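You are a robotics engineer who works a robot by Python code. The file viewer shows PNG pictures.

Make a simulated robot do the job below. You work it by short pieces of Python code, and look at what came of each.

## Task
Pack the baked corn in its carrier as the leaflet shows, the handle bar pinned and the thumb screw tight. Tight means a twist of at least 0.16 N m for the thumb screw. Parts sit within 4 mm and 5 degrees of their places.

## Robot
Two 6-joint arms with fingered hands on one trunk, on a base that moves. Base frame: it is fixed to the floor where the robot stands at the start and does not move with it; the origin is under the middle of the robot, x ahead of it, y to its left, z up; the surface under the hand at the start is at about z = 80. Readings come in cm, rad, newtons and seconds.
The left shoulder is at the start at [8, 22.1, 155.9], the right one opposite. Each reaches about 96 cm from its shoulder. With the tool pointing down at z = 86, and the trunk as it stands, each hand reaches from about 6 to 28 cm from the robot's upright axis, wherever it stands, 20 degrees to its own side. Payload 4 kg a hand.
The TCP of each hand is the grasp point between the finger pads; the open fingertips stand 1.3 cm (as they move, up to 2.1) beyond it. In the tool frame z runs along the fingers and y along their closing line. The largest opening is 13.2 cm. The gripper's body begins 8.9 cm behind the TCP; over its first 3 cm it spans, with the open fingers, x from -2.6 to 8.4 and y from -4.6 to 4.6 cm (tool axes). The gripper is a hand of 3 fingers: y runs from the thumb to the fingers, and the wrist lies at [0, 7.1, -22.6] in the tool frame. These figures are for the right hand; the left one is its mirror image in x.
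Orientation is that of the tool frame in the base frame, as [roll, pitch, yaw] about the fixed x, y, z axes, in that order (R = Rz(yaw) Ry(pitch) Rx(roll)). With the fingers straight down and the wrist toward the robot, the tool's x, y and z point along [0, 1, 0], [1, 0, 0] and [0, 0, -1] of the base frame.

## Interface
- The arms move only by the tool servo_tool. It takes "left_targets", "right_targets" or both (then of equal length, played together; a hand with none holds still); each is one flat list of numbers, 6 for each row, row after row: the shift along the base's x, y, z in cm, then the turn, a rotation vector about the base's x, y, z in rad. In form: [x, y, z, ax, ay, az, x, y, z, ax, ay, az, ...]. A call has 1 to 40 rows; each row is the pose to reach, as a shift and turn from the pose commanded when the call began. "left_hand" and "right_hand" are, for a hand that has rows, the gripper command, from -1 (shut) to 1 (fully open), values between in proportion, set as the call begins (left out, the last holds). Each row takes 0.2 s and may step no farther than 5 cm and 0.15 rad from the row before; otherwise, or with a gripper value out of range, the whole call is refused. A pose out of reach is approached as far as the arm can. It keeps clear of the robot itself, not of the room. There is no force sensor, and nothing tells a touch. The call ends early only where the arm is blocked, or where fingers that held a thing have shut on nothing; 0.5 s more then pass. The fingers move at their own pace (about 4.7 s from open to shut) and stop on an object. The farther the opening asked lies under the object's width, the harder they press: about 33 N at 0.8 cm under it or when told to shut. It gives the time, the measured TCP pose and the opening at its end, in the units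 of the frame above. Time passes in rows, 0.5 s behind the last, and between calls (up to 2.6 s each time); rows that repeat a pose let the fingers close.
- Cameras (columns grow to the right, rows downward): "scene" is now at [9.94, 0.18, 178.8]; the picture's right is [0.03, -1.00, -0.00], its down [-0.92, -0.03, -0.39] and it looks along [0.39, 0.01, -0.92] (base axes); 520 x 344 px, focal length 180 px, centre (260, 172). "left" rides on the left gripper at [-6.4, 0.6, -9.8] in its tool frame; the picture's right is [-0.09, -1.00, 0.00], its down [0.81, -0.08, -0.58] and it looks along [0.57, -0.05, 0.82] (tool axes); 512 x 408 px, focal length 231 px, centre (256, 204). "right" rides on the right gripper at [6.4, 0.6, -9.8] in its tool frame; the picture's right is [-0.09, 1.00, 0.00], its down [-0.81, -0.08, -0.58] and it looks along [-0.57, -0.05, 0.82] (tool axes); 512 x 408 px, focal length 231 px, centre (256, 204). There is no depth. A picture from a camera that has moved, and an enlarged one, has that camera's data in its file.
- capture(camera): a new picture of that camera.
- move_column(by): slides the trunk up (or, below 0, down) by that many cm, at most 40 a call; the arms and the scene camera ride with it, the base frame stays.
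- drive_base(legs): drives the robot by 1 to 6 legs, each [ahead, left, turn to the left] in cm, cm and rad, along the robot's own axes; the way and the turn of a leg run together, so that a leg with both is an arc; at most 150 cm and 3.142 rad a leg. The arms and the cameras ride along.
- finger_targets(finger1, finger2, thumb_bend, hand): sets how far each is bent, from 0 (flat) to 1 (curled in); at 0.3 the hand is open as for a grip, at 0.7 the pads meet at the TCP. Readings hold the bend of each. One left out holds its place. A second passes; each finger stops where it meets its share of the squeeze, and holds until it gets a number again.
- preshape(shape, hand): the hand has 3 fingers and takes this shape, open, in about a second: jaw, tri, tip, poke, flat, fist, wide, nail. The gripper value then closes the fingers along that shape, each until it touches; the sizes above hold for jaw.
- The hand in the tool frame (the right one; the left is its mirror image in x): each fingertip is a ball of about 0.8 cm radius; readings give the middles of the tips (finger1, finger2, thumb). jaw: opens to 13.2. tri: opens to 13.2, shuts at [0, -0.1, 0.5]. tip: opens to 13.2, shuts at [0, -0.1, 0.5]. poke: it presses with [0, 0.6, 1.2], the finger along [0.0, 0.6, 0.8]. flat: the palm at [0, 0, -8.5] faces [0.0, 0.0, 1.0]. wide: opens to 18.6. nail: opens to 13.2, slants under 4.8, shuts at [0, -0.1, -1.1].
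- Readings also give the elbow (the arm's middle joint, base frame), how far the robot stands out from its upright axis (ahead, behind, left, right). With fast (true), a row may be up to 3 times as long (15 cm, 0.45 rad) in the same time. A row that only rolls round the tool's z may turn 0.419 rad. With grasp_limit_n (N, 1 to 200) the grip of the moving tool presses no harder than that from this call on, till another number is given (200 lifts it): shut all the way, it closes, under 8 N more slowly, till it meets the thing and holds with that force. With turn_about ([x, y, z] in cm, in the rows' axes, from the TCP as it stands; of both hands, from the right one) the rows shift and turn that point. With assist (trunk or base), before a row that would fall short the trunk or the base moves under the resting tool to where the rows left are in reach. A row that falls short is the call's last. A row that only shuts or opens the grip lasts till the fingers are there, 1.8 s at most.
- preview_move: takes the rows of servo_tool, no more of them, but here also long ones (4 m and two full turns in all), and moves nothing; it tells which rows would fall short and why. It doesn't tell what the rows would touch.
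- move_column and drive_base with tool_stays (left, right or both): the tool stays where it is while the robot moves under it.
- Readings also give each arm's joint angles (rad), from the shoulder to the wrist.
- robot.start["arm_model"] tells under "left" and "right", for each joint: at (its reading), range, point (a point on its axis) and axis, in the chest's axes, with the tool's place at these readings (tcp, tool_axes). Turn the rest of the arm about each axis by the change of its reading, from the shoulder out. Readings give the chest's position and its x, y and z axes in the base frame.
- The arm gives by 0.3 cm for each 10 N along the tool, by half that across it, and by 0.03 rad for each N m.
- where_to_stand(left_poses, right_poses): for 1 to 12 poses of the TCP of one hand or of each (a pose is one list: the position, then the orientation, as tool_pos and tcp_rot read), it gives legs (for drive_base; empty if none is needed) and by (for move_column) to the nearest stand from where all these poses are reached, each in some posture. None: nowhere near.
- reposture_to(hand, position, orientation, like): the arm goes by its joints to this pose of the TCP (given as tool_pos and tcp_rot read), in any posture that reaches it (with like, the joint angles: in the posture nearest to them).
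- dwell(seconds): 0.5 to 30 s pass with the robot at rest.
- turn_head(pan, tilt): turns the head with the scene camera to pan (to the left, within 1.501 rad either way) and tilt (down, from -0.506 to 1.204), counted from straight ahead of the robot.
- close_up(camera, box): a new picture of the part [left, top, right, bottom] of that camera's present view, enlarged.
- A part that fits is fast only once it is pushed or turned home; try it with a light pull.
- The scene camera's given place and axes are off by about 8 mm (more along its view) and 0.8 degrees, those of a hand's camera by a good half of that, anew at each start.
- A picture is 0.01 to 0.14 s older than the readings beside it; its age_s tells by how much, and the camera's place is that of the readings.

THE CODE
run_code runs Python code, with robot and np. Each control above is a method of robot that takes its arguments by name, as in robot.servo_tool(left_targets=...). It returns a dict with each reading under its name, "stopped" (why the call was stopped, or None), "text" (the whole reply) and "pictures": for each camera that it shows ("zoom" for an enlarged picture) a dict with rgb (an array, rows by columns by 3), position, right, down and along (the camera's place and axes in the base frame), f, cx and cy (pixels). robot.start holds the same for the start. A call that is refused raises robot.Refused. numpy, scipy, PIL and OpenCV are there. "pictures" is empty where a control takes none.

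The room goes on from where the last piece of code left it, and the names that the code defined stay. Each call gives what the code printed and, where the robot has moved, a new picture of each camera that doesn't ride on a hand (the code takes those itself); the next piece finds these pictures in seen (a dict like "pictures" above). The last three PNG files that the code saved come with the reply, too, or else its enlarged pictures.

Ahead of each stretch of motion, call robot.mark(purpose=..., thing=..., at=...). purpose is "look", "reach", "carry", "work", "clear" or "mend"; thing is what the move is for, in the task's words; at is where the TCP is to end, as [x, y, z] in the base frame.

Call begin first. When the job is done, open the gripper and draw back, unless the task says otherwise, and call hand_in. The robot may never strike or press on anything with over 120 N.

Request:
begin()

```text
The code runs in /workdir/runs/start0.
time_s: 0.0
left_tool_pos: [63.92, 23.83, 98.5]
left_tcp_rot: [-3.14, 0.0, 1.571]
left_opening: 13.19
left_shape: jaw
left_bend: [0.3, 0.3, 0.3]
left_fingertips: [[-1.28, 7.44, 0.46], [1.25, 7.35, 0.54], [0.04, -7.54, 0.4]]
left_joint angles: [0.026, 0.834, 0.0, 0.487, -0.019, -2.018, -0.028]
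left_elbow: [38.04, 22.91, 133.55]
right_tool_pos: [59.97, -22.11, 94.25]
right_tcp_rot: [-3.14, -0.001, 1.57]
right_opening: 13.21
right_shape: jaw
right_bend: [0.3, 0.3, 0.3]
right_fingertips: [[1.22, 7.4, 0.49], [-1.23, 7.43, 0.46], [-0.03, -7.49, 0.42]]
right_joint angles: [0.0, 0.675, 0.0, 0.654, 0.0, -2.025, 0.0]
right_elbow: [34.41, -22.25, 128.91]
trunk travel left (down, up): [-81.1, 2.9]
robot x, y, heading: [0.13, -0.35, -0.002]
stands out: [76.5, 29.0, 29.4, 29.2]
chest position: [0.58, -0.01, 155.97]
chest axes: [[1.0, 0.0, -0.0037], [0.0, 1.0, -0.0001], [0.0037, 0.0001, 1.0]]
head pan, tilt: [0.028, 1.164]
at 0 s; pictures: scene
```

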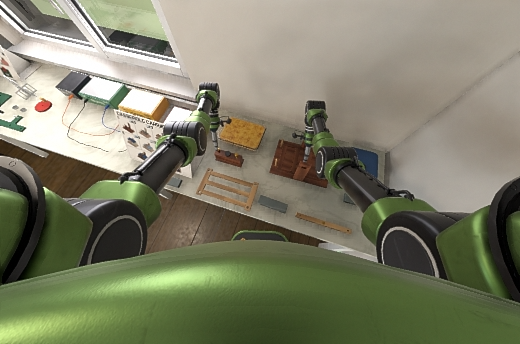

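```python
from PIL import Image
import json
def save(p,name):
    Image.fromarray(np.asarray(p['rgb']).astype('uint8')).save(name)
print(robot.start.keys())
print({k:v for k,v in robot.start['pictures']['scene'].items() if k!='rgb'})
r=robot.close_up(camera='scene',box=[180,100,380,240]); z1=r['pictures']['zoom']; save(z1,'z1.png')
print(r['text'])
print({k:v for k,v in z1.items() if k!='rgb'}, z1['rgb'].shape)
r=robot.capture(camera='left'); L0=r['pictures']['left']; save(L0,'l0.png')
r=robot.capture(camera='right'); R0=r['pictures']['right']; save(R0,'r0.png')
print(robot.start['arm_model'])
```

```text
dict_keys(['stopped', 'text', 'time_s', 'left_tool_pos', 'left_tcp_rot', 'left_opening', 'left_shape', 'left_bend', 'left_fingertips', 'left_joint angles', 'left_elbow', 'right_tool_pos', 'right_tcp_rot', 'right_opening', 'right_shape', 'right_bend', 'right_fingertips', 'right_joint angles', 'right_elbow', 'trunk travel left (down, up)', 'robot x, y, heading', 'stands out', 'chest position', 'chest axes', 'head pan, tilt', 'pictures', 'arm_model'])
{'position': array([  9.94,   0.18, 178.8 ]), 'right': array([ 2.820e-02, -9.996e-01, -1.000e-04]), 'down': array([-0.9196, -0.0259, -0.3921]), 'along': array([ 0.3919,  0.0111, -0.9199]), 'f': 180.4, 'cx': 260.0, 'cy': 172.0, 'age_s': 0.017}
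2.46 times; it has an f, cx and cy of its own
{'position': array([  9.94,   0.18, 178.8 ]), 'right': array([ 2.820e-02, -9.996e-01, -1.000e-04]), 'down': array([-0.9196, -0.0259, -0.3921]), 'along': array([ 0.3919,  0.0111, -0.9199]), 'f': 443.2, 'cx': 210.9, 'cy': 176.9, 'age_s': 0.017} (344, 520, 3)
{'left': {'at': [0.02653, 0.83462, 0.0, 0.48712, -0.01885, -2.01725, -0.02862], 'range': [[-1.8675, 1.8675], [-1.15192, 2.16421], [0.0, 0.0], [0.03491, 2.56563], [-2.86234, 2.86234], [-2.00713, 2.00713], [-3.00197, 3.00197]], 'point': [[7.38, 22.07, 10.4], [7.42, 22.08, 0.04], [15.78, 22.3, -7.48], [37.82, 22.88, -22.21], [47.51, 23.14, -28.55], [70.07, 23.73, -34.2], [65.6, 23.73, -39.59]], 'axis': [[-0.0037, -0.0001, 1.0], [0.0265, -0.9996, 0.0], [0.0, 0.0, 0.0], [0.0265, -0.9996, 0.0], [-0.9697, -0.0257, 0.2429], [0.0219, -0.9996, -0.0183], [0.6382, -0.0001, 0.7699]], 'slides': [False, False, False, False, False, False, False], 'tcp': [63.13, 23.74, -56.8], 'tool_axes': [[0.0001, 1.0, 0.0], [1.0, -0.0001, 0.006], [0.006, 0.0, -1.0]]}, 'right': {'at': [0.0, 0.67474, 0.0, 0.65397, 0.0, -2.02441, 0.00017], 'range': [[-1.8675, 1.8675], [-1.15192, 2.16421], [0.0, 0.0], [0.03491, 2.56563], [-2.86234, 2.86234], [-2.00713, 2.00713], [-3.00197, 3.00197]], 'point': [[7.38, -22.09, 10.4], [7.42, -22.09, 0.04], [14.48, -22.09, -8.72], [33.91, -22.09, -26.77], [43.65, -22.09, -33.04], [66.25, -22.09, -38.53], [61.78, -22.09, -43.92]], 'axis': [[0.0037, 0.0001, -1.0], [0.0, -1.0, -0.0001], [0.0, 0.0, 0.0], [0.0, -1.0, -0.0001], [0.9718, 0.0, -0.236], [0.0, -1.0, 0.0], [-0.638, 0.0, -0.7701]], 'slides': [False, False, False, False, False, False, False], 'tcp': [59.32, -22.09, -61.13], 'tool_axes': [[0.0001, 1.0, -0.0001], [1.0, -0.0001, 0.0063], [0.0063, -0.0001, -1.0]]}}
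at 0 s; pictures: z1.png, l0.png, r0.png
```

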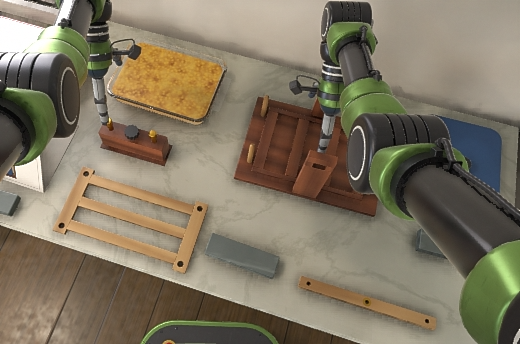

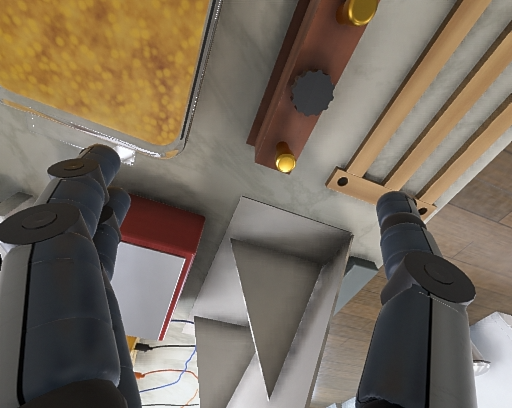

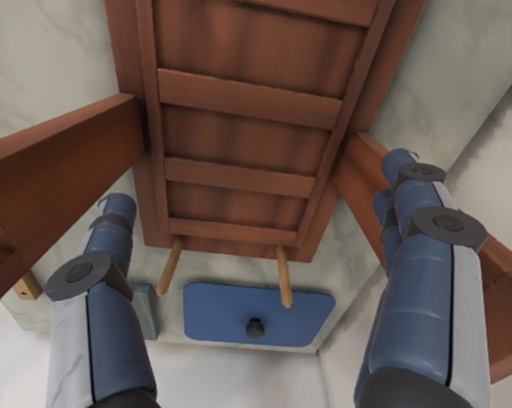

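```python
def zoom(cam,box,name):
    r=robot.close_up(camera=cam,box=box); z=r['pictures']['zoom']; save(z,name); return z
z2=zoom('scene',[105,100,205,190],'z2.png')
z3=zoom('scene',[195,110,281,170],'z3.png')
z4=zoom('scene',[260,125,347,195],'z4.png')
```

```text
at 0 s; pictures: z2.png, z3.png, z4.png
```

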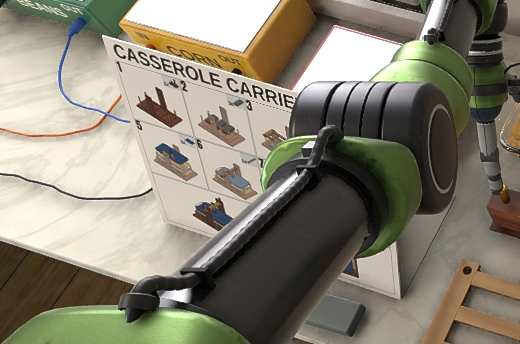

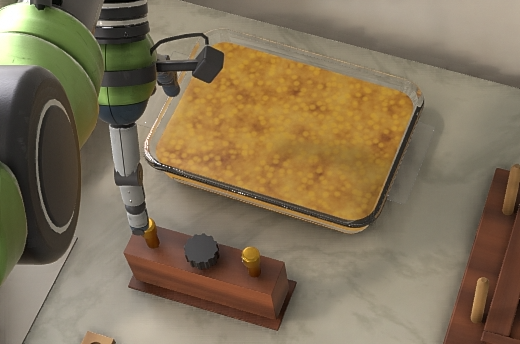

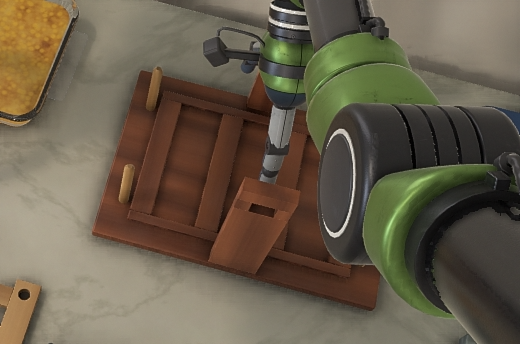

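```python
def ray(p,u,v):
    d=np.array(p['along'])+(u-p['cx'])/p['f']*np.array(p['right'])+(v-p['cy'])/p['f']*np.array(p['down'])
    return np.array(p['position']),d/np.linalg.norm(d)
def onz(p,u,v,z):
    o,d=ray(p,u,v); return o+d*(z-o[2])/d[2]
def proj(p,X):
    d=np.array(X,float)-np.array(p['position']); a=d@np.array(p['along'])
    return np.array([p['cx']+p['f']*(d@np.array(p['right']))/a,p['cy']+p['f']*(d@np.array(p['down']))/a]).T
def tri(obs):
    A=np.zeros((3,3));b=np.zeros(3)
    for p,u,v in obs:
        o,d=ray(p,u,v); M=np.eye(3)-np.outer(d,d); A+=M; b+=M@o
    X=np.linalg.solve(A,b)
    return X,[np.round(proj(p,X)-[u,v],1) for p,u,v in obs]
np.set_printoptions(precision=2,suppress=True,linewidth=150)
for n,(u,v,z) in dict(rackA=(88,173,81),rackB=(201,208,81),rackC=(180,264,81),rackD=(62,226,81),pack1=(243,255,82),pack2=(425,243,82),pack3=(5,203,82),barL=(302,282,81),barR=(436,324,81),dish=(167,82,85),screw=(132,131,86),baseA=(235,179,81),baseB=(375,216,81),baseC=(259,97,81),lid=(470,150,81),leaflet=(43,193,80),edge1=(0,226,80),edge2=(330,335,80)).items():
    print(n,onz(z1,u,v,z))
print(onz(z2,165,222,80))
z5=zoom('scene',[120,105,170,150],'z5.png')
z6=zoom('scene',[320,135,400,215],'z6.png')
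z7=zoom('scene',[240,180,360,245],'z7.png')
```

```text
rackA [51.79 30.97 81.  ]
rackB [43.67  3.44 81.  ]
rackC [30.46  7.61 81.  ]
rackD [38.42 35.11 81.  ]
pack1 [32.64 -6.27 82.  ]
pack2 [ 36.49 -46.88  82.  ]
pack3 [43.27 48.84 82.  ]
barL [ 27.28 -19.18  81.  ]
barR [ 19.35 -46.87  81.  ]
dish [75.7  13.16 85.  ]
screw [60.82 20.42 86.  ]
baseA [51.22 -4.42 81.  ]
baseB [ 42.85 -36.84  81.  ]
baseC [ 74.52 -10.5   81.  ]
lid [ 60.6  -62.21  81.  ]
leaflet [46.73 41.31 80.  ]
edge1 [38.31 49.81 80.  ]
edge2 [ 16.6  -24.69  80.  ]
[59.09 81.56 80.  ]
at 0 s; pictures: z5.png, z6.png, z7.png
```

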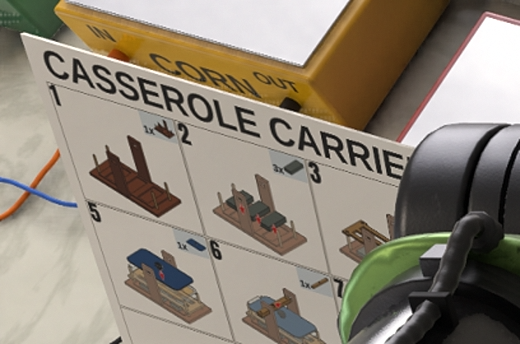

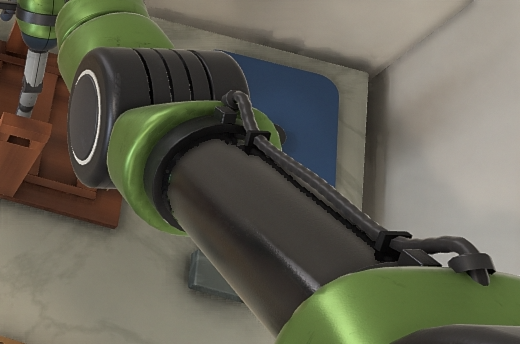

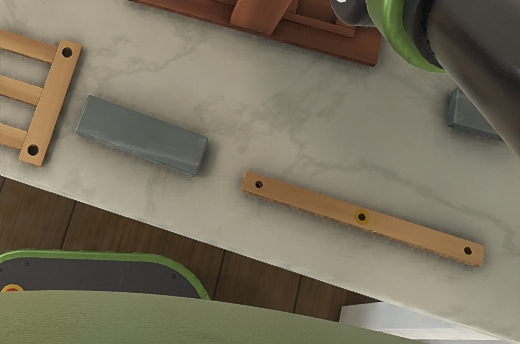

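```python
print({k:v for k,v in R0.items() if k!='rgb'})
print({k:v for k,v in L0.items() if k!='rgb'})
def big(p,name,s=2,grid=None):
    im=Image.fromarray(np.asarray(p['rgb']).astype('uint8')); im=im.resize((im.width*s,im.height*s),Image.BICUBIC); im.save(name)
def mosaic(cam,n=2,box=None):
    W,H=(520,344) if cam=='scene' else (512,408)
    if box is None: box=[0,0,W,H]
    w=(box[2]-box[0])/n; h=(box[3]-box[1])/n
    tiles=[]
    for j in range(n):
        for i in range(n):
            b=[box[0]+i*w,box[1]+j*h,box[0]+(i+1)*w,box[1]+(j+1)*h]
            z=robot.close_up(camera=cam,box=[float(x) for x in b])['pictures']['zoom']; tiles.append(z)
    return tiles
t=mosaic('right',2)
for z in t: print(z['rgb'].shape,z['f'],z['cx'],z['cy'])
```

```text
{'position': array([ 60.58, -15.71, 104.07]), 'right': array([ 1.  , -0.09, -0.  ]), 'down': array([-0.07, -0.81,  0.58]), 'along': array([-0.06, -0.57, -0.82]), 'f': 231.0, 'cx': 256.0, 'cy': 204.0, 'age_s': 0.036}
{'position': array([ 64.42,  17.42, 108.36]), 'right': array([-1.  , -0.09,  0.  ]), 'down': array([-0.08,  0.81,  0.58]), 'along': array([-0.05,  0.57, -0.82]), 'f': 231.0, 'cx': 256.0, 'cy': 204.0, 'age_s': 0.033}
(408, 512, 3) 462.1 512.0 408.0
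(408, 512, 3) 462.1 0.0 408.0
(408, 512, 3) 462.1 512.0 0.0
(408, 512, 3) 462.1 0.0 0.0
at 0 s; pictures: 012_zoom.png, 013_zoom.png, 014_zoom.png
```

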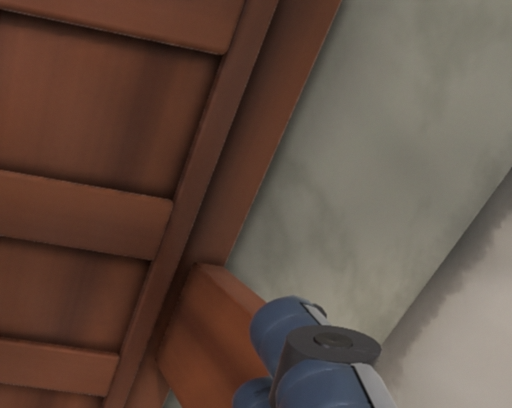

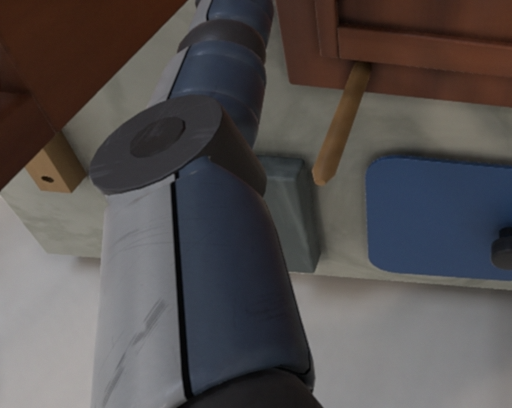

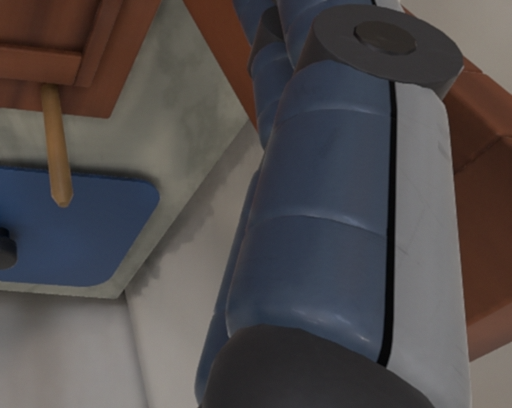

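```python
import cv2, time, pickle
from PIL import ImageDraw
from scipy.spatial.transform import Rotation as Rot
from scipy.optimize import least_squares
def hires(cam,n=3):
    t=mosaic(cam,n)
    rows=[np.hstack([t[j*n+i]['rgb'] for i in range(n)]) for j in range(n)]
    p=dict(t[0]); p['rgb']=np.vstack(rows); p['cam']=cam
    return p
def crop(p,box,name,s=1,step=50,pts=None,lines=None):
    im=Image.fromarray(np.asarray(p['rgb']).astype('uint8')).crop(box)
    im=im.resize((int(im.width*s),int(im.height*s)),Image.BICUBIC)
    d=ImageDraw.Draw(im)
    if step:
        for x in range((box[0]//step+1)*step,box[2],step):
            X=(x-box[0])*s; d.line([X,0,X,6],fill=(255,255,0)); d.text((X-10,7),str(x),fill=(255,255,0))
        for y in range((box[1]//step+1)*step,box[3],step):
            Y=(y-box[1])*s; d.line([0,Y,6,Y],fill=(255,255,0)); d.text((8,Y-5),str(y),fill=(255,255,0))
    if pts is not None:
        for X in pts:
            u,v=proj(p,X); u=(u-box[0])*s; v=(v-box[1])*s
            d.line([u-4,v,u+4,v],fill=(0,255,255)); d.line([u,v-4,u,v+4],fill=(0,255,255))
    if lines is not None:
        for Ln in lines:
            Ln=np.array(Ln,float)
            if np.any((Ln-p['position'])@p['along']<0.5): continue
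            q=(proj(p,Ln)-box[:2])*s
            d.line([tuple(a) for a in q],fill=(0,255,255))
    im.save(name)
t0=time.time()
P={}
P['S0']=hires('scene',4); P['R0']=hires('right',3); P['L0']=hires('left',3)
print(time.time()-t0)
crop(P['R0'],[0,0,1536,1224],'a.png',1,100)
crop(P['L0'],[0,0,1536,1224],'b.png',1,100)
crop(P['S0'],[640,400,1600,1000],'c.png',1.6,50)
```

```text
10.0920991897583
at 0 s; pictures: a.png, b.png, c.png
```

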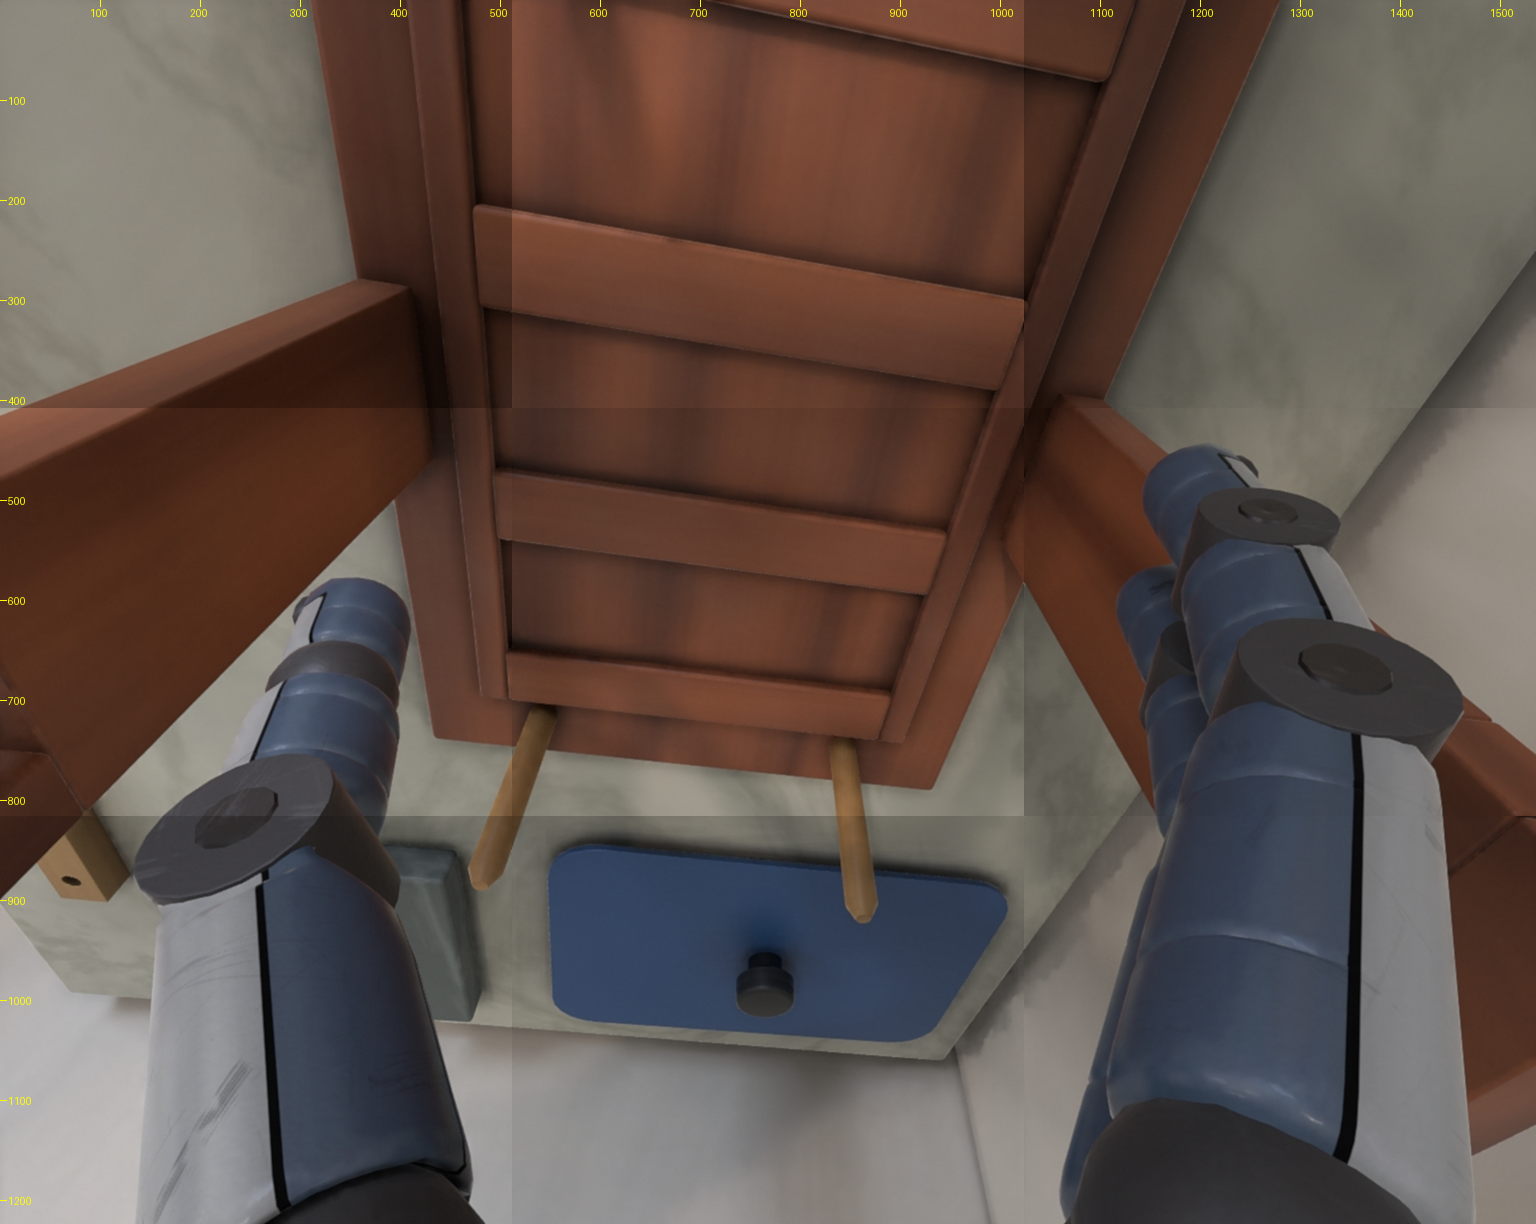

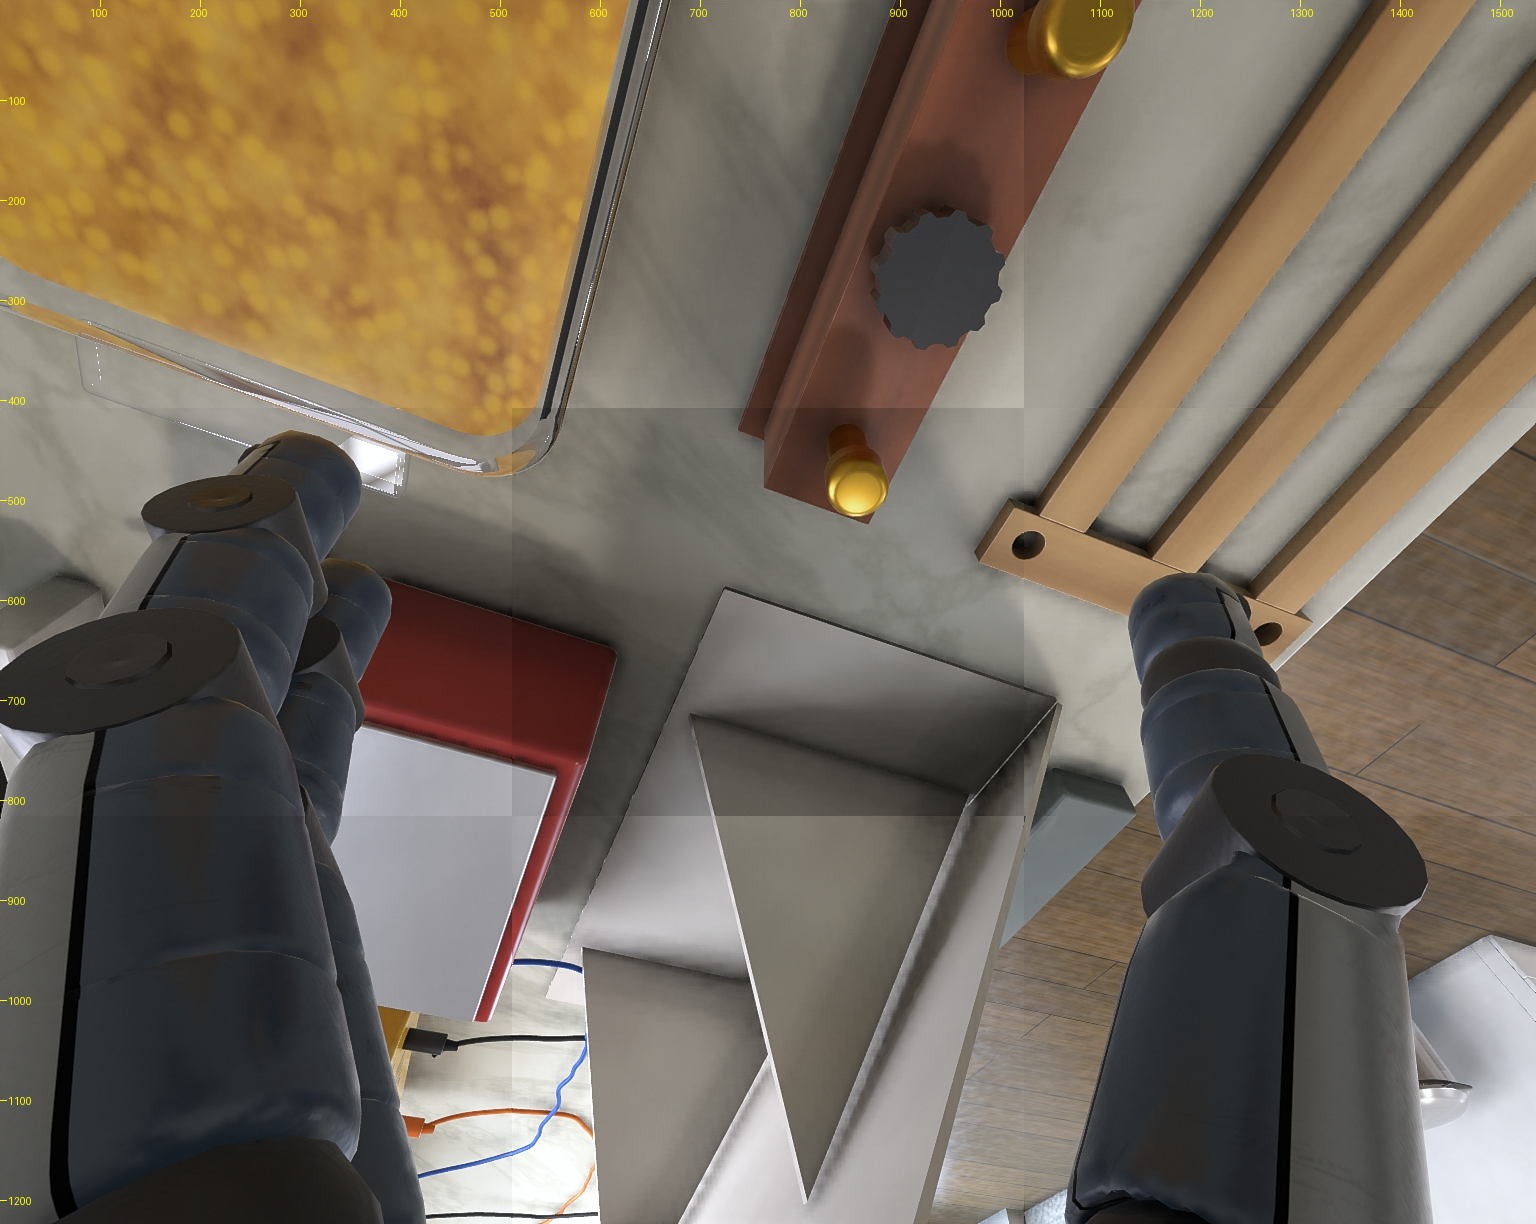

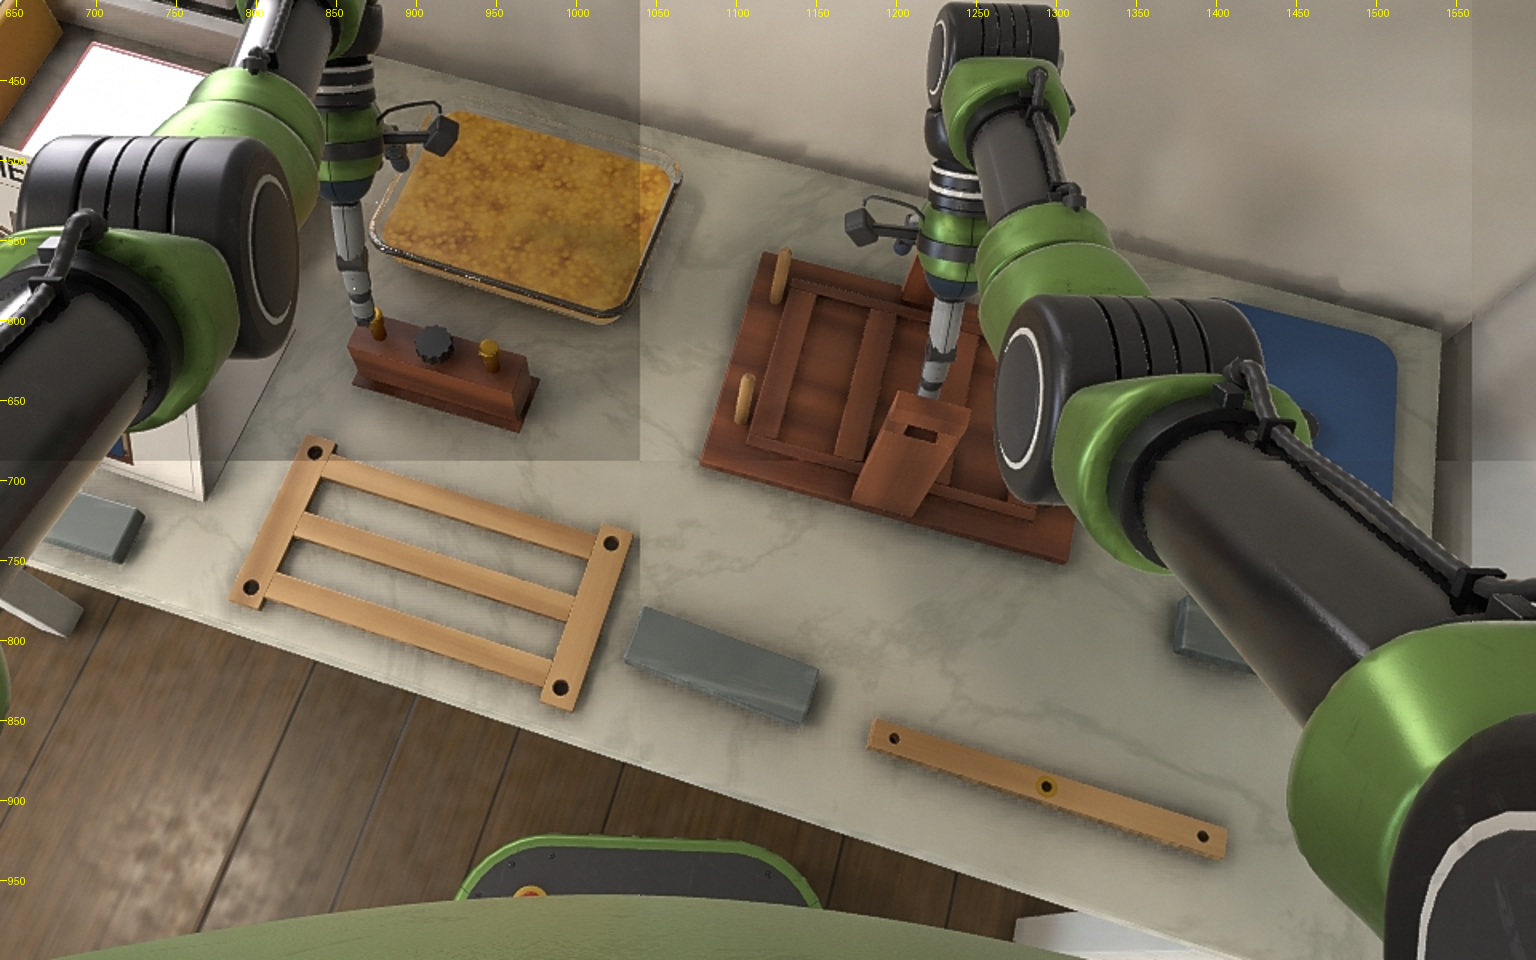

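```python
S0,R0,L0=P['S0'],P['R0'],P['L0']
def c0(x,y): return (S0,640+x/1.6,400+y/1.6)
for n,o in dict(screw=[(L0,937,278),c0(434,343)],holeA=[(L0,1028,545),c0(315,453)],holeD=[(L0,1267,633),c0(251,587)],pinL=[(L0,857,493),c0(374,315)],pinR=[(L0,1087,25),c0(488,347)],
   baseNR=[(R0,434,737),c0(1068,559)],frameNR=[(R0,481,696),c0(1034,520)],upNL=[(R0,358,279),c0(851,498)],upFL=[(R0,1060,394),c0(902,301)],leaf=[(L0,1058,700),c0(205,500)]).items():
    print(n,*tri(o))
AM=robot.start['arm_model']
def fk(side,q,full=False):
    m=AM[side]; R=np.eye(3); t=np.zeros(3); pts=[]
    for i in range(7):
        a=np.array(m['axis'][i]); p=np.array(m['point'][i])
        pts.append(R@p+t)
        if i==2: continue
        Ri=Rot.from_rotvec(a/np.linalg.norm(a)*(q[i]-m['at'][i])).as_matrix()
        t=t+R@(p-Ri@p); R=R@Ri
    pos=R@np.array(m['tcp'])+t; Rt=R@Rot.from_matrix(np.array(m['tool_axes']).T).as_matrix()
    return (pos,Rt,pts) if full else (pos,Rt)
IDX=[0,1,3,4,5,6]
def chest(r): return np.array(r['chest position']),Rot.from_matrix(np.array(r['chest axes']).T).as_matrix()
def ik(side,pos,R,ch,q0):
    cp,cR=ch; p=cR.T@(np.array(pos)-cp); Rr=cR.T@R
    rg=np.array(AM[side]['range'])[IDX]
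    def f(x):
        q=np.zeros(7);q[IDX]=x; a,b=fk(side,q)
        return np.r_[a-p,20*Rot.from_matrix(b@Rr.T).as_rotvec()]
    s=least_squares(f,np.clip(np.array(q0)[IDX],rg[:,0]+1e-3,rg[:,1]-1e-3),bounds=(rg[:,0],rg[:,1]),max_nfev=40)
    q=np.zeros(7);q[IDX]=s.x
    return q,np.linalg.norm(s.fun)
def Rdown(deg):
    # tool y heading deg in base
    a=np.radians(deg); y=np.array([np.cos(a),np.sin(a),0]); z=np.array([0,0,-1.]); return np.c_[np.cross(y,z),y,z]
st=robot.start; ch=chest(st)
for s in ['left','right']:
    a,b=fk(s,st[s+'_joint angles']); print(ch[0]+ch[1]@a)
for side,name,pos in [('left','pack1',[32.6,-6.3,81.5]),('left','pack3',[44,54,81.5]),('left','slotL',[61,-15,83]),('right','pack2',[36,-52,81.5]),('right','pack1',[32.6,-6.3,81.5]),('right','slotM',[59,-23,83])]:
  for dz in [0,-15]:
    print(side,name,dz)
    for sgn in (1,-1):
      q=np.array(st[side+'_joint angles'])
      for k in range(0,7):
        h=-15+sgn*30*k
        q,e=ik(side,pos,Rdown(h),(ch[0]+[0,0,dz],ch[1]),q)
        if k%3==0 and not(k==0 and sgn<0): print('   ',h,q,round(e,2))
```

```text
screw [59.58 20.19 87.94] [array([ 0.6, -6.8]), array([-1.1, -0. ])]
holeA [51.43 31.42 81.41] [array([ 1.2, -3.2]), array([-1. , -0.4])]
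holeD [38.45 35.14 81.5 ] [array([ 0.6, -1.3]), array([-0.5, -0.2])]
pinL [61.05 25.36 90.34] [array([  3.5, -10.6]), array([-2.1, -0.9])]
pinR [58.15 14.99 89.97] [array([  0.4, -11.2]), array([-1.2,  0.3])]
baseNR [ 43.15 -36.95  81.43] [array([-2.1, -3.6]), array([ 1.2, -0.6])]
frameNR [ 46.52 -34.13  82.07] [array([-2.5, -4.4]), array([ 1.4, -0.7])]
upNL [ 48.18 -18.05  81.72] [array([ -2.6, -10.3]), array([1.9, 0.1])]
upFL [ 69.63 -23.98  80.6 ] [array([-1.3, -2.6]), array([ 0.6, -0.4])]
leaf [46.69 40.83 80.92] [array([ 0.5, -1. ]), array([-0.4, -0.2])]
[63.44 23.7  98.9 ]
[ 59.68 -22.1   94.64]
left pack1 0
    -15 [-0.77  0.27  0.    0.91  0.32 -1.79  0.47] 0.0
    75 [-0.68 -0.03  0.    1.28  0.74 -1.06  1.68] 0.0
    165 [-0.62 -0.17  0.    1.33  0.42 -0.38  3.  ] 8.82
    -105 [-1.    0.21  0.    0.99 -0.5  -1.69 -0.77] 0.0
    -195 [-0.98 -0.09  0.    1.34 -0.63 -0.8  -2.08] 0.0
left pack1 -15
    -15 [-0.76  0.88  0.    0.03  0.32 -1.92  0.45] 9.67
    75 [-0.61  0.84  0.    0.03  0.8  -1.38  1.58] 15.31
    165 [-0.63  0.83  0.    0.03  0.37 -0.84  3.  ] 20.83
    -105 [-1.01  0.87  0.    0.03 -0.5  -1.84 -0.72] 10.59
    -195 [-1.07  0.85  0.    0.03 -0.72 -1.16 -1.97] 16.97
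left pack3 0
    -15 [ 0.62  0.68  0.    0.21 -0.53 -1.37 -0.64] 1.16
    75 [ 0.79  0.69  0.    0.21  0.32 -1.47  0.39] 2.06
    165 [ 0.87  0.71  0.    0.03  1.02 -0.8   1.25] 2.69
    -105 [ 0.61  0.7   0.    0.03 -1.08 -0.54 -1.55] 4.07
    -195 [ 0.87  0.71  0.    0.03 -2.12  0.8  -1.89] 2.69
left pack3 -15
    -15 [ 0.61  0.4   0.    1.17 -0.57 -1.99 -1.  ] 0.0
    75 [ 0.79  0.48  0.    0.99  0.38 -2.01  0.62] 2.9
    165 [ 0.86  0.17  0.    1.49  0.63 -1.36  1.98] 0.0
    -105 [ 0.63  0.11  0.    1.57 -0.46 -1.14 -2.39] 0.0
    -195 [ 0.42 -0.12  0.    1.57 -0.6  -0.5  -3.  ] 17.7
left slotL 0
    -15 [-0.58  0.81  0.    0.21  0.2  -1.33  0.24] 10.74
    75 [-0.52  0.75  0.    0.21  0.92 -0.8   1.21] 6.49
    165 [-0.64  0.73  0.    0.21  2.25  0.29  1.17] 4.15
    -105 [-0.69  0.78  0.    0.21 -0.66 -1.11 -0.8 ] 8.83
    -195 [-0.64  0.73  0.    0.21 -0.89 -0.29 -1.98] 4.15
left slotL -15
    -15 [-0.58  0.99  0.    0.21  0.2  -1.69  0.29] 5.0
    75 [-0.5   1.02  0.    0.08  0.8  -1.06  1.42] 0.0
    165 [-0.53  1.01  0.    0.03  0.31 -0.42  3.  ] 6.98
    -105 [-0.71  0.97  0.    0.21 -0.62 -1.44 -0.96] 2.73
    -195 [-0.66  1.03  0.    0.03 -0.51 -0.56 -2.38] 2.89
right pack2 0
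    -15 [ 0.74  0.41  0.    0.68 -0.3  -1.73 -0.43] 0.0
    75 [ 0.66  0.08  0.    1.16 -0.75 -1.06 -1.65] 0.0
    165 [ 0.62 -0.07  0.    1.23 -0.41 -0.39 -3.  ] 8.59
    -105 [ 0.95  0.32  0.    0.82  0.52 -1.63  0.78] 0.0
    -195 [ 0.92  0.    0.    1.24  0.61 -0.76  2.13] 0.0
right pack2 -15
    -15 [ 0.76  0.14  0.    1.48 -0.37 -2.01 -0.65] 5.1
    75 [ 0.66 -0.01  0.    1.71 -0.64 -1.42 -1.96] 0.0
    165 [ 0.57 -0.2   0.    1.82 -0.33 -0.82 -3.  ] 10.57
    -105 [ 0.94  0.16  0.    1.49  0.59 -2.01  1.07] 1.24
    -195 [ 0.92 -0.08  0.    1.78  0.45 -1.16  2.41] 0.0
right pack1 0
    -15 [-0.42 -0.02  0.    1.27  0.43 -1.81  0.66] 0.0
    75 [-0.71 -0.01  0.    1.26 -0.39 -1.83 -0.59] 0.0
    165 [-0.78 -0.26  0.    1.5  -0.73 -0.98 -1.76] 0.0
    -105 [-0.38 -0.28  0.    1.51  0.71 -0.91  1.85] 0.0
    -195 [-0.19 -0.41  0.    1.49  0.54 -0.29  3.  ] 10.43
right pack1 -15
    -15 [-0.46 -0.2   0.    1.87  0.49 -2.01  0.9 ] 3.68
    75 [-0.66 -0.21  0.    1.87 -0.45 -2.01 -0.81] 4.38
    165 [-0.78 -0.35  0.    2.02 -0.61 -1.32 -2.05] 0.0
    -105 [-0.38 -0.37  0.    2.03  0.57 -1.26  2.14] 0.0
    -195 [-0.07 -0.6   0.    2.06  0.47 -0.66  3.  ] 12.12
right slotM 0
    -15 [ 0.05  0.74  0.    0.21  0.14 -1.52  0.17] 3.23
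    75 [-0.11  0.71  0.    0.21 -0.68 -1.26 -0.87] 0.85
    165 [-0.03  0.74  0.    0.03 -0.8  -0.29 -2.13] 4.15
    -105 [ 0.16  0.77  0.    0.03  0.9  -0.97  1.08] 0.73
    -195 [-0.03  0.74  0.    0.03  2.34  0.29  1.01] 4.15
right slotM -15
    -15 [ 0.05  0.82  0.    0.43  0.15 -2.01  0.23] 2.56
    75 [-0.11  0.42  0.    1.18 -0.67 -1.83 -1.3 ] 0.0
    165 [-0.02  0.16  0.    1.55 -0.21 -1.04 -2.82] 0.0
    -105 [ 0.16  0.32  0.    1.33  0.69 -1.56  1.7 ] 0.0
    -195 [ 0.12  0.13  0.    1.56  0.19 -0.96  3.  ] 6.13
at 0 s; pictures: none, as the robot has not moved
```

```python
def rv(a,t): 
    a=np.array(a,float); return Rot.from_rotvec(a/np.linalg.norm(a)*t).as_matrix()
def wrap(a): return (a+np.pi)%(2*np.pi)-np.pi
def sub1(a,p,q):
    p=p-a*(a@p); q=q-a*(a@q); return np.arctan2(a@np.cross(p,q),p@q)
GEO={}
for s in AM:
    m=AM[s]; pt=np.array(m['point']); ax=np.array(m['axis']); ax[2]=[1,0,0]; ax/=np.linalg.norm(ax,axis=1)[:,None]
    Rt=Rot.from_matrix(np.array(m['tool_axes']).T).as_matrix()
    GEO[s]=dict(pt=pt,ax=ax,Rt=Rt,w=Rt.T@(pt[5]-m['tcp']),at=np.array(m['at']),rg=np.array(m['range']))
def aik(side,pos,R,ch):
    g=GEO[side]; pt,ax,at=g['pt'],g['ax'],g['at']; cp,cR=ch
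    p=cR.T@(np.array(pos)-cp); Rr=cR.T@R; W=p+Rr@g['w']
    d1=sub1(ax[0],pt[5]-pt[1],W-pt[1]); R1=rv(ax[0],d1)
    Wl=R1.T@(W-pt[1]); a=pt[3]-pt[1]; b=pt[5]-pt[3]; L1,L2=np.linalg.norm(a),np.linalg.norm(b); D=np.linalg.norm(Wl)
    c=np.clip((D*D-L1*L1-L2*L2)/(2*L1*L2),-1,1); d4=np.arccos(c)-sub1(ax[3],a,b); R4=rv(ax[3],d4)
    d2=sub1(ax[1],a+R4@b,Wl); R2=rv(ax[1],d2)
    Rw=(R1@R2@R4).T@Rr@g['Rt'].T; t=Rw@ax[6]
    ang=np.arccos(np.clip(t@ax[4],-1,1)); out=[]
    for sg in (-1,1):
        d6=sg*ang-sub1(ax[5],ax[4],ax[6]); R6=rv(ax[5],d6); d5=sub1(ax[4],R6@ax[6],t); R5=rv(ax[4],d5)
        R7=(R5@R6).T@Rw; d7=sub1(ax[6],ax[5],R7@ax[5])
        q=wrap(at+[d1,d2,0,d4,d5,d6,d7]); mg=np.minimum(q-g['rg'][:,0],g['rg'][:,1]-q)[IDX].min()
        out.append((q,mg,L1+L2-D))
    return out
print(aik('left',[32.6,-6.3,81.5],Rdown(75),ch))
TH=np.radians(-15); U=np.array([np.cos(TH),np.sin(TH),0]); V=np.array([-np.sin(TH),np.cos(TH),0]); Z=np.array([0,0,1.])
def uv(u,v,z): return U*u+V*v+Z*z
def stand(u,v,hd,dz):
    Rz=rv(Z,np.radians(hd)); return (uv(u,v,0)+Rz@ch[0]+[0,0,dz],Rz@ch[1])
def Rtilt(hd,t):  # fingers lean away from the tool y heading by t deg (tool y rises)
    R=Rdown(hd); return R@rv([1,0,0],np.radians(t))
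print(Rtilt(75,40),Rtilt(75,-40))
keys=[('left','pack1',(33.1,2.4,81.5),[-15,165]),('left','pack3',(28.5,63.6,81.5),[165]),('left','slotM',(62.8,-7.7,83),[75,-105]),('left','slotL',(62.8,0,83),[75,-105]),
('right','pack2',(48,-41,81.5),[-15,165]),('right','pack1',(33.1,2.4,81.5),[-15,165]),('right','slotR',(62.8,-15.5,83),[75,-105]),('right','slotM',(62.8,-7.7,83),[75,-105]),
('left','rack',(34.6,29.3,81),[-15,165]),('left','rackC',(62.8,-7.7,85),[-15,165]),('right','rack',(34.6,29.3,81),[-15,165]),('right','rackC',(62.8,-7.7,85),[-15,165]),
('right','lid',(70.8,-40,83),[-105,-150]),('right','pinL',(52.3,40,90),[75,120]),('right','pinF',(76,-7.7,101),[75,120]),('left','pinF',(76,-7.7,101),[75,110])]
for sd in [(0,0,0,-12),(0,0,0,-22),(0,0,-15,-15),(0,0,-15,-25),(6,0,-15,-15)]:
    print(sd); c=stand(*sd)
    for side,n,p,hs in keys:
        print('  ',side,n,' | '.join('%d: m%.2f r%.1f'%(h,*aik(side,uv(*p),Rdown(h),c)[0][1:]) for h in hs))
crop(P['S0'],[0,0,2080,1376],'c.png',0.75,100)
```

```text
[(array([-0.68, -0.03,  0.  ,  1.28,  0.74, -1.06,  1.68]), np.float64(0.9488694769742687), np.float64(9.978219243911624)), (array([-0.68, -0.03,  0.  ,  1.28, -2.4 ,  1.06, -1.46]), np.float64(0.4589912364027149), np.float64(9.978219243911624))]
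[[-0.97  0.2  -0.17]
 [ 0.26  0.74 -0.62]
 [ 0.   -0.64 -0.77]] [[-0.97  0.2   0.17]
 [ 0.26  0.74  0.62]
 [ 0.    0.64 -0.77]]
(0, 0, 0, -12)
   left pack1 -15: m-0.17 r13.0 | 165: m0.69 r21.0
   left pack3 165: m0.72 r12.2
   left slotM 75: m0.18 r-3.7 | -105: m0.18 r-9.3
   left slotL 75: m0.18 r-1.6 | -105: m0.18 r-6.0
   right pack2 -15: m-0.15 r10.5 | 165: m0.64 r19.0
   right pack1 -15: m-0.13 r19.4 | 165: m0.64 r25.0
   right slotR 75: m0.31 r8.6 | -105: m0.40 r9.5
   right slotM 75: m0.25 r6.8 | -105: m0.50 r9.4
   left rack -15: m-0.27 r15.2 | 165: m0.15 r23.9
   left rackC -15: m0.14 r-11.0 | 165: m0.30 r0.1
   right rack -15: m0.28 r2.9 | 165: m0.68 r7.4
   right rackC -15: m-0.14 r3.9 | 165: m0.18 r15.1
   right lid -105: m0.18 r-2.3 | -150: m0.68 r2.3
   right pinL 75: m0.11 r-11.0 | 120: m0.18 r-7.1
   right pinF 75: m0.14 r3.7 | 120: m0.50 r8.8
   left pinF 75: m0.18 r-8.3 | 110: m0.18 r-5.0
(0, 0, 0, -22)
   left pack1 -15: m-0.43 r19.3 | 165: m0.51 r28.4
   left pack3 165: m0.48 r18.3
   left slotM 75: m0.48 r0.8 | -105: m0.18 r-5.1
   left slotL 75: m0.61 r3.0 | -105: m0.18 r-1.6
   right pack2 -15: m-0.42 r16.4 | 165: m0.50 r26.0
   right pack1 -15: m-0.37 r26.5 | 165: m0.35 r33.1
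   right slotR 75: m0.09 r14.1 | -105: m0.18 r15.1
   right slotM 75: m0.02 r12.2 | -105: m0.28 r15.0
   left rack -15: m-0.56 r21.8 | 165: m0.10 r32.0
   left rackC -15: m0.03 r-7.1 | 165: m0.47 r4.7
   right rack -15: m0.01 r8.2 | 165: m0.45 r13.1
   right rackC -15: m-0.44 r8.7 | 165: m0.12 r20.9
   right lid -105: m0.19 r2.3 | -150: m0.54 r7.2
   right pinL 75: m-0.00 r-7.7 | 120: m0.18 r-3.6
   right pinF 75: m-0.04 r6.0 | 120: m0.31 r11.3
   left pinF 75: m0.18 r-6.4 | 110: m0.18 r-3.0
(0, 0, -15, -15)
   left pack1 -15: m-0.26 r19.3 | 165: m0.58 r26.5
   left pack3 165: m0.56 r14.9
   left slotM 75: m0.76 r3.0 | -105: m0.18 r-2.8
   left slotL 75: m0.64 r5.1 | -105: m0.35 r0.6
   right pack2 -15: m-0.22 r9.4 | 165: m0.45 r19.1
   right pack1 -15: m-0.21 r17.3 | 165: m0.66 r24.3
   right slotR 75: m0.31 r5.4 | -105: m0.43 r6.8
   right slotM 75: m0.29 r3.4 | -105: m0.53 r6.4
   left rack -15: m-0.36 r21.2 | 165: m0.30 r29.3
   left rackC -15: m0.14 r-4.3 | 165: m0.53 r6.7
   right rack -15: m0.31 r0.2 | 165: m0.66 r5.6
   right rackC -15: m0.03 r0.3 | 165: m0.20 r12.1
   right lid -105: m0.18 r-4.2 | -150: m0.42 r0.5
   right pinL 75: m0.07 r-14.8 | 120: m0.18 r-10.7
   right pinF 75: m0.18 r-1.3 | 120: m0.58 r3.9
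   left pinF 75: m0.18 r-1.7 | 110: m0.55 r1.6
(0, 0, -15, -25)
   left pack1 -15: m-0.51 r25.8 | 165: m0.32 r34.2
   left pack3 165: m0.33 r20.8
   left slotM 75: m0.53 r7.6 | -105: m0.11 r1.3
   left slotL 75: m0.41 r9.8 | -105: m0.04 r5.0
   right pack2 -15: m-0.49 r14.7 | 165: m0.34 r25.6
   right pack1 -15: m-0.45 r23.5 | 165: m0.41 r31.5
   right slotR 75: m0.09 r10.2 | -105: m0.21 r11.7
   right slotM 75: m0.04 r8.0 | -105: m0.31 r11.2
   left rack -15: m-0.65 r28.1 | 165: m0.20 r37.7
   left rackC -15: m0.03 r-0.5 | 165: m0.41 r11.2
   right rack -15: m0.01 r4.8 | 165: m0.49 r10.7
   right rackC -15: m-0.36 r4.4 | 165: m0.14 r17.0
   right lid -105: m0.18 r-0.1 | -150: m0.60 r4.9
   right pinL 75: m-0.03 r-12.1 | 120: m0.18 r-7.8
   right pinF 75: m0.15 r0.4 | 120: m0.40 r5.8
   left pinF 75: m0.22 r0.0 | 110: m0.45 r3.4
(6, 0, -15, -15)
   left pack1 -15: m-0.22 r22.7 | 165: m0.51 r28.6
   left pack3 165: m0.47 r16.0
   left slotM 75: m0.70 r7.7 | -105: m0.21 r1.4
   left slotL 75: m0.58 r10.0 | -105: m0.14 r5.1
   right pack2 -15: m-0.27 r13.7 | 165: m0.54 r22.6
   right pack1 -15: m-0.17 r20.6 | 165: m0.59 r26.2
   right slotR 75: m0.21 r10.3 | -105: m0.36 r11.8
   right slotM 75: m0.15 r8.1 | -105: m0.47 r11.4
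   left rack -15: m-0.34 r25.0 | 165: m0.40 r31.7
   left rackC -15: m0.07 r0.5 | 165: m0.55 r10.9
   right rack -15: m0.26 r2.8 | 165: m0.55 r7.1
   right rackC -15: m-0.23 r5.4 | 165: m0.23 r16.7
   right lid -105: m0.39 r0.7 | -150: m0.70 r5.3
   right pinL 75: m0.06 r-11.9 | 120: m0.18 r-8.0
   right pinF 75: m0.06 r4.2 | 120: m0.42 r9.4
   left pinF 75: m0.50 r3.8 | 110: m0.43 r7.0
at 0 s; pictures: c.png
```

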